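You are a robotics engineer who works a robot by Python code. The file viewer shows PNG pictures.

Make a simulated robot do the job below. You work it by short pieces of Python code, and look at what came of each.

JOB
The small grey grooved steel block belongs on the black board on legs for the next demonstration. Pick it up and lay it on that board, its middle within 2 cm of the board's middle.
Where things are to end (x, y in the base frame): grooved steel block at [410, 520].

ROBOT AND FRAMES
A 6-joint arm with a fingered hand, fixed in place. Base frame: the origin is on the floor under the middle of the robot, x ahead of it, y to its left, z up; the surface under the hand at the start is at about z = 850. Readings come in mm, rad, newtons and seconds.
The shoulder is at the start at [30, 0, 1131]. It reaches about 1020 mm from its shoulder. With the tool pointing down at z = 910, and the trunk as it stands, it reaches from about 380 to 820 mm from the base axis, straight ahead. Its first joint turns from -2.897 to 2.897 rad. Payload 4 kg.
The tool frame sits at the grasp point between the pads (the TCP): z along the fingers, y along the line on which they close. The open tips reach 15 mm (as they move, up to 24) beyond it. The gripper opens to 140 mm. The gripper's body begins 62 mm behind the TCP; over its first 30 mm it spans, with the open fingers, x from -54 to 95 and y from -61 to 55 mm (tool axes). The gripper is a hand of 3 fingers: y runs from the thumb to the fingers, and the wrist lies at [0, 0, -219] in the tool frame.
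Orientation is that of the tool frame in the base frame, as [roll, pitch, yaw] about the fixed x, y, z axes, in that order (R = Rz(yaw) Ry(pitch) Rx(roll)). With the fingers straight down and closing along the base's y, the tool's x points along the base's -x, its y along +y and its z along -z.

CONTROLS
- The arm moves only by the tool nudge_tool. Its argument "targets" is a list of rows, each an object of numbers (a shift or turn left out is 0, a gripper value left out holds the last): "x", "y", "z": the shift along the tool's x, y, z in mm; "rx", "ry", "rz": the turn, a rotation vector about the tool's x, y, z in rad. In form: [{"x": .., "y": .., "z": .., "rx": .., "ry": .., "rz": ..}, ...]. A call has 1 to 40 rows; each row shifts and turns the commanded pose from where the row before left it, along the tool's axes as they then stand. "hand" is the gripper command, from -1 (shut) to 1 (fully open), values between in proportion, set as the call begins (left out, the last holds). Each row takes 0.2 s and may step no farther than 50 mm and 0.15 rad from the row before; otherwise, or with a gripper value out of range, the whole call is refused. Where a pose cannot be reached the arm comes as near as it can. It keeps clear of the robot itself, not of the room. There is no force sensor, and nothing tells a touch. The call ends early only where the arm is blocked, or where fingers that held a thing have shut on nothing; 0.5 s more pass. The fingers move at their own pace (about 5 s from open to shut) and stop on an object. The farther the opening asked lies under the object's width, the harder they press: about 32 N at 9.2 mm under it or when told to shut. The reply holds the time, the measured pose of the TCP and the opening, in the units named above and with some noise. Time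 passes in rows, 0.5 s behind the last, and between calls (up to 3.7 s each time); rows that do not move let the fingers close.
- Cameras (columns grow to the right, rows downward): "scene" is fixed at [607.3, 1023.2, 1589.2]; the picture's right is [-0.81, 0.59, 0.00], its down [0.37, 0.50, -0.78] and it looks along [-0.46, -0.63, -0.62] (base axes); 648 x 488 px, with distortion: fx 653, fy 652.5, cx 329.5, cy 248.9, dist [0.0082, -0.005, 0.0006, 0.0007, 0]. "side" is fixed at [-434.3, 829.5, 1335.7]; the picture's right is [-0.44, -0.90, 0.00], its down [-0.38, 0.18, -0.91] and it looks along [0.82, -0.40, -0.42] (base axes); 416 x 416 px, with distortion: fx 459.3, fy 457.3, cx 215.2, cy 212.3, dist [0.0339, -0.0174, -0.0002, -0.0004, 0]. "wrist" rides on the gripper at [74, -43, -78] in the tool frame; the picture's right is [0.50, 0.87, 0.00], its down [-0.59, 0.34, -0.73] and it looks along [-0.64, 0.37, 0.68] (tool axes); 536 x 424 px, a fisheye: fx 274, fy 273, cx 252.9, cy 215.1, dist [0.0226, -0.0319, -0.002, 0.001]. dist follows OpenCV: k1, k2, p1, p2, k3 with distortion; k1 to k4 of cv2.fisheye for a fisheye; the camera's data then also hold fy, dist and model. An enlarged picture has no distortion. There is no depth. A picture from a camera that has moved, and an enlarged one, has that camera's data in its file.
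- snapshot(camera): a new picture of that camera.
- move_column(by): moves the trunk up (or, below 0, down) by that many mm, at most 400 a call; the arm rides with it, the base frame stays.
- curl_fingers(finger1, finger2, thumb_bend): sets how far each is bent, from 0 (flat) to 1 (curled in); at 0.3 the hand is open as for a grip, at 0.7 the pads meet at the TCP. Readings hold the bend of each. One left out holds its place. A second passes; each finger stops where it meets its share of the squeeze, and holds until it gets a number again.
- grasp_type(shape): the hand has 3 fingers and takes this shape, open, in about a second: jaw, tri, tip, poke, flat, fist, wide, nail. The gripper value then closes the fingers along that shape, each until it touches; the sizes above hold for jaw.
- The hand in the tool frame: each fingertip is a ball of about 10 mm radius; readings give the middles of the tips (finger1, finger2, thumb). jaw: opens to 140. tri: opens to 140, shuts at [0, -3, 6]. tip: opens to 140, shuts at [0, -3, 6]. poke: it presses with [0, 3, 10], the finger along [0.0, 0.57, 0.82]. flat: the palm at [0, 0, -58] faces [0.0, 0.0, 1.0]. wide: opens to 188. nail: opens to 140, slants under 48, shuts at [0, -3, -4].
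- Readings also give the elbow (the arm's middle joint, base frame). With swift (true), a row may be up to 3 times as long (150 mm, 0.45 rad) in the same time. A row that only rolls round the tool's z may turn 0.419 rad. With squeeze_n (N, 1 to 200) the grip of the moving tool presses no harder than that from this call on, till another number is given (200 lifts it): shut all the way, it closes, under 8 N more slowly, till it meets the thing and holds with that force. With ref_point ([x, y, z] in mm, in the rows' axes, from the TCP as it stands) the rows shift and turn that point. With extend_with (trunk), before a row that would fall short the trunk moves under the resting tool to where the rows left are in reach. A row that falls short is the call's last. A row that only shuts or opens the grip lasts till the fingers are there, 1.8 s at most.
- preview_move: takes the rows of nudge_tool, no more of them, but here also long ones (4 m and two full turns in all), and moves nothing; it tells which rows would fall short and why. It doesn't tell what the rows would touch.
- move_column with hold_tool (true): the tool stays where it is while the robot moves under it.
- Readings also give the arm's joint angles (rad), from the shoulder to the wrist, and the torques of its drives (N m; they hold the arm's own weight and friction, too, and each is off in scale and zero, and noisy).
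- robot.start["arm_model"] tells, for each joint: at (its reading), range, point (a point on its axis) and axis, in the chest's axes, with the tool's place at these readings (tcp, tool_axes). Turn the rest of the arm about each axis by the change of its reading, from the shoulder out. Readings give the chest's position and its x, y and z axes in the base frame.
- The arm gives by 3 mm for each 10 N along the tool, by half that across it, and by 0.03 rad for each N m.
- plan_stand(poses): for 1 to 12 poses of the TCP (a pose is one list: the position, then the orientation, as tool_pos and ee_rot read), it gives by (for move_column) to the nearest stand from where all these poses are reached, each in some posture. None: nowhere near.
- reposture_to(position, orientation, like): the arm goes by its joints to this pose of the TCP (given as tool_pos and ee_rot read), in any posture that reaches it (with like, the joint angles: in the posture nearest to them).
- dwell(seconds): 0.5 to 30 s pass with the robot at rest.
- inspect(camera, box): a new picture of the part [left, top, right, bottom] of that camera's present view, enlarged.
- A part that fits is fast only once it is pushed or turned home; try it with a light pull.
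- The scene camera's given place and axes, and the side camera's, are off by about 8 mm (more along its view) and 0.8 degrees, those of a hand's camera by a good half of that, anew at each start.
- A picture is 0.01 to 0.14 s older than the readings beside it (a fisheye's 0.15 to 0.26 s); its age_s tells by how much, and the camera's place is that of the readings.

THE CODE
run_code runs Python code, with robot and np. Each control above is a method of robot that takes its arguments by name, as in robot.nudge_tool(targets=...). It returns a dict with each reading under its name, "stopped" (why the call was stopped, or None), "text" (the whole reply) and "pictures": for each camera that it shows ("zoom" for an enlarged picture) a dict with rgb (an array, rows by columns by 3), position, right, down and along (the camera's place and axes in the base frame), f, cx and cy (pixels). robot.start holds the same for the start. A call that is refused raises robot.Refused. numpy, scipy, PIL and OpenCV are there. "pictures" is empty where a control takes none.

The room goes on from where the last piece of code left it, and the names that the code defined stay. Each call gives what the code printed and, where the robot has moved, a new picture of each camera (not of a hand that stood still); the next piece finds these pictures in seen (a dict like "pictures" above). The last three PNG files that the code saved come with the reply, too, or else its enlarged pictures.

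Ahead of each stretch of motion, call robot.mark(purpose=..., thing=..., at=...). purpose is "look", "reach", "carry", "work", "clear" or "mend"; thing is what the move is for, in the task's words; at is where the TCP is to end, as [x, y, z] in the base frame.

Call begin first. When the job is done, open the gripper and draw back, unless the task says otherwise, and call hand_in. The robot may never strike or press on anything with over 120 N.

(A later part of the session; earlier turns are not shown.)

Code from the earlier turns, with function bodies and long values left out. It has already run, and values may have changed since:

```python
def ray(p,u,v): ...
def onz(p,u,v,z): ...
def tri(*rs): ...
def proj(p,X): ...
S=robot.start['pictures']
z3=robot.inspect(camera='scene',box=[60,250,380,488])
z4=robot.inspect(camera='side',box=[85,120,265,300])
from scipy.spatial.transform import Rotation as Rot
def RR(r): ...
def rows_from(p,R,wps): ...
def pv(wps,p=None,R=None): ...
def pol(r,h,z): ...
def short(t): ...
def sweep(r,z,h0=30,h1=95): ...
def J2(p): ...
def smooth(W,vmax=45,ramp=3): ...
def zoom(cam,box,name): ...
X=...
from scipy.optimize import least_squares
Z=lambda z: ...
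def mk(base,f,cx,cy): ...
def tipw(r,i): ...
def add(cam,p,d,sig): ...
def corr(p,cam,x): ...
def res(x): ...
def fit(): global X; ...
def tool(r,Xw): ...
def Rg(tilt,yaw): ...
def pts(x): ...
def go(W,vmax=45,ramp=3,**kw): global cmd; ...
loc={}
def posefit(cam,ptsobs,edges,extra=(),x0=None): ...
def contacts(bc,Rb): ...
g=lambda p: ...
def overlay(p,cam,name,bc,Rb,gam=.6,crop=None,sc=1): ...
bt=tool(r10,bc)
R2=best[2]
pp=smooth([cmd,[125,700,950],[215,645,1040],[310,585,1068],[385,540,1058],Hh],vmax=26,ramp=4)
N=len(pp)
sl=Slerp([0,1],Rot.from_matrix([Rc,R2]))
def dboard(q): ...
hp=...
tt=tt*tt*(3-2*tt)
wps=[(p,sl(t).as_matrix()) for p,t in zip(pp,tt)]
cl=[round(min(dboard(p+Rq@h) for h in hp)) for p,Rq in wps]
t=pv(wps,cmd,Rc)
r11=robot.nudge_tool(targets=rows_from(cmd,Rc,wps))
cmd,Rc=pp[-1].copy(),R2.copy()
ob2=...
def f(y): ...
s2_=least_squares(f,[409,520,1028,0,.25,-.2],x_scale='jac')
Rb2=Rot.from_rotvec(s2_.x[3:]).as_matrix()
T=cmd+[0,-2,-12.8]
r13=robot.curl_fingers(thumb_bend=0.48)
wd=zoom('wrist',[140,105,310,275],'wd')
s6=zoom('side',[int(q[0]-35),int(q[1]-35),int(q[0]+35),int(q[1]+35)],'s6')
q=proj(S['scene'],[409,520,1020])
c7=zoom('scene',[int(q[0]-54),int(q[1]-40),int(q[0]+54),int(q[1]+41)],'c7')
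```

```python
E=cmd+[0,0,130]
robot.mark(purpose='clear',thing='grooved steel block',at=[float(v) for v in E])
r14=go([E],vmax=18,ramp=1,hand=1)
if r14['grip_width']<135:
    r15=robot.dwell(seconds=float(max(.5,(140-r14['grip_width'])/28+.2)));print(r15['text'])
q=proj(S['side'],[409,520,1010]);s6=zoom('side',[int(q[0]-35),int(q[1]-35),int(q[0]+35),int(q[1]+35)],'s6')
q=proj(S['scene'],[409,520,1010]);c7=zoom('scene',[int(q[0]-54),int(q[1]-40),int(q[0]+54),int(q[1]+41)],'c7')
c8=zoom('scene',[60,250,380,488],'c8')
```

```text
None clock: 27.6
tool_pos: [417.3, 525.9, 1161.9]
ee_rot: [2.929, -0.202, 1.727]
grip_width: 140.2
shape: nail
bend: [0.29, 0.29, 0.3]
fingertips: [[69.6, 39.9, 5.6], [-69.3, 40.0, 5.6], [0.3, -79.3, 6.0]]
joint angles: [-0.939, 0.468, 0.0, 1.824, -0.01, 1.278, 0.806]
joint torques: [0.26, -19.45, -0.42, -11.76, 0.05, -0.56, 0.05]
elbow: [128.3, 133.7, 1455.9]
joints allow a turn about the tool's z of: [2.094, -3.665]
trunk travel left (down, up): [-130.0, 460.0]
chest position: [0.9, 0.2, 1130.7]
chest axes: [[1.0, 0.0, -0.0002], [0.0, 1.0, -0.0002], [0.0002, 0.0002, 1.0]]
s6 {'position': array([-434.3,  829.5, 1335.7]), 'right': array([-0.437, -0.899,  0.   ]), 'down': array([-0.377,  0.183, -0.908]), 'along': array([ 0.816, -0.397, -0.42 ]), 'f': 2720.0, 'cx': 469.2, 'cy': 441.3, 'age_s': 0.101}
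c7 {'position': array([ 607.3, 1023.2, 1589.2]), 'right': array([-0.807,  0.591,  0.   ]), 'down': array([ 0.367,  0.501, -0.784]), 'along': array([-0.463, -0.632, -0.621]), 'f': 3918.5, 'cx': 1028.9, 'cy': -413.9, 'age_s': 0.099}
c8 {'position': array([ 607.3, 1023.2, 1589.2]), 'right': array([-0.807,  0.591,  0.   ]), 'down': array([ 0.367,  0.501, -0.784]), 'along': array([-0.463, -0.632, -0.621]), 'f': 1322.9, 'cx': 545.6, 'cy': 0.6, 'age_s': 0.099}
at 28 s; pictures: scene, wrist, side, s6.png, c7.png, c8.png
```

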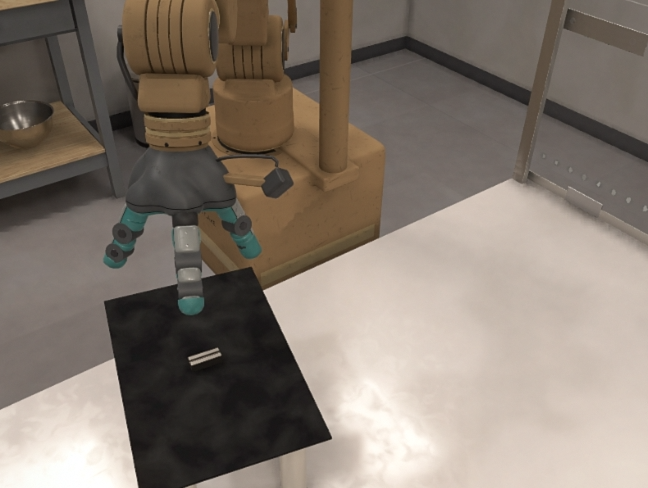

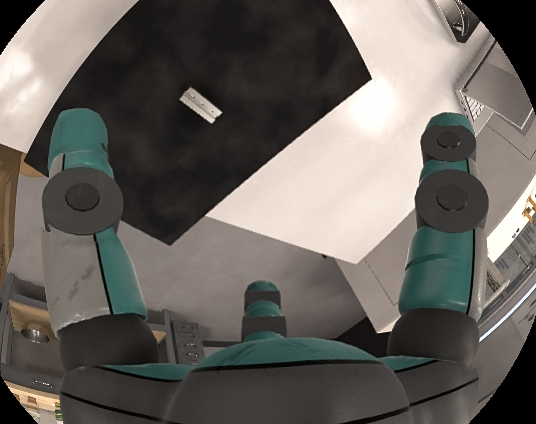

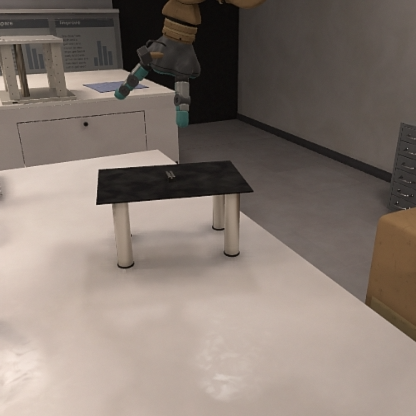

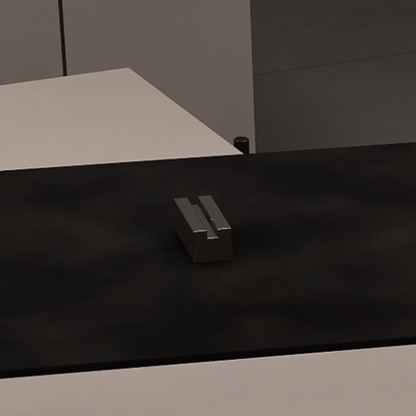

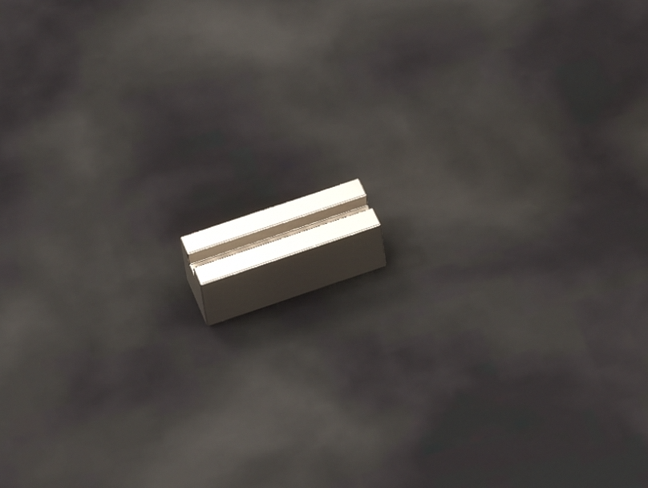

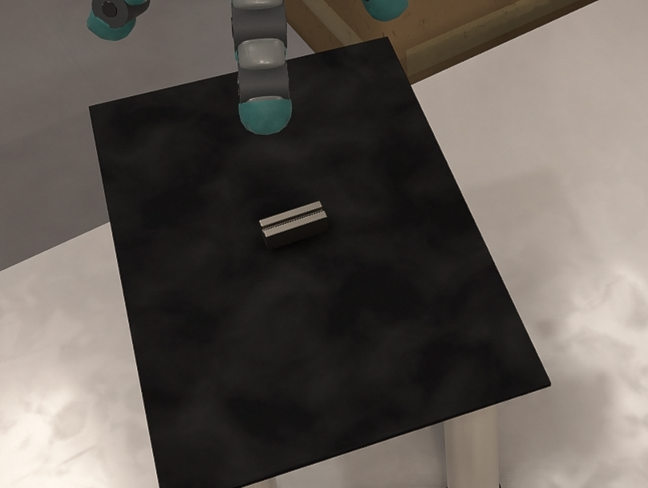

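```python
Q=[tri(ray(corr(c7,0,X),*a_),ray(corr(s6,1,X),*b_))[0] for a_,b_ in (((181,237),(210,195)),((202,285),(174,198)),((381,224),(193,232)),((358,179),(231,228)))]
c=np.mean(Q,0);print(np.array(Q),c,'to board middle',np.linalg.norm(c[:2]-X[25:27]),'to [410,520]',np.linalg.norm(c[:2]-[410,520]))
```

```text
[[ 425.927  512.603 1016.838]
 [ 428.113  525.612 1016.883]
 [ 392.943  531.629 1016.648]
 [ 390.872  518.487 1016.576]] [ 409.464  522.083 1016.736] to board middle 2.318558759010934 to [410,520] 2.1505319017698055
at 28 s; pictures: none, as the robot has not moved
```

Request:
hand_in()

```text
Handed in.
```

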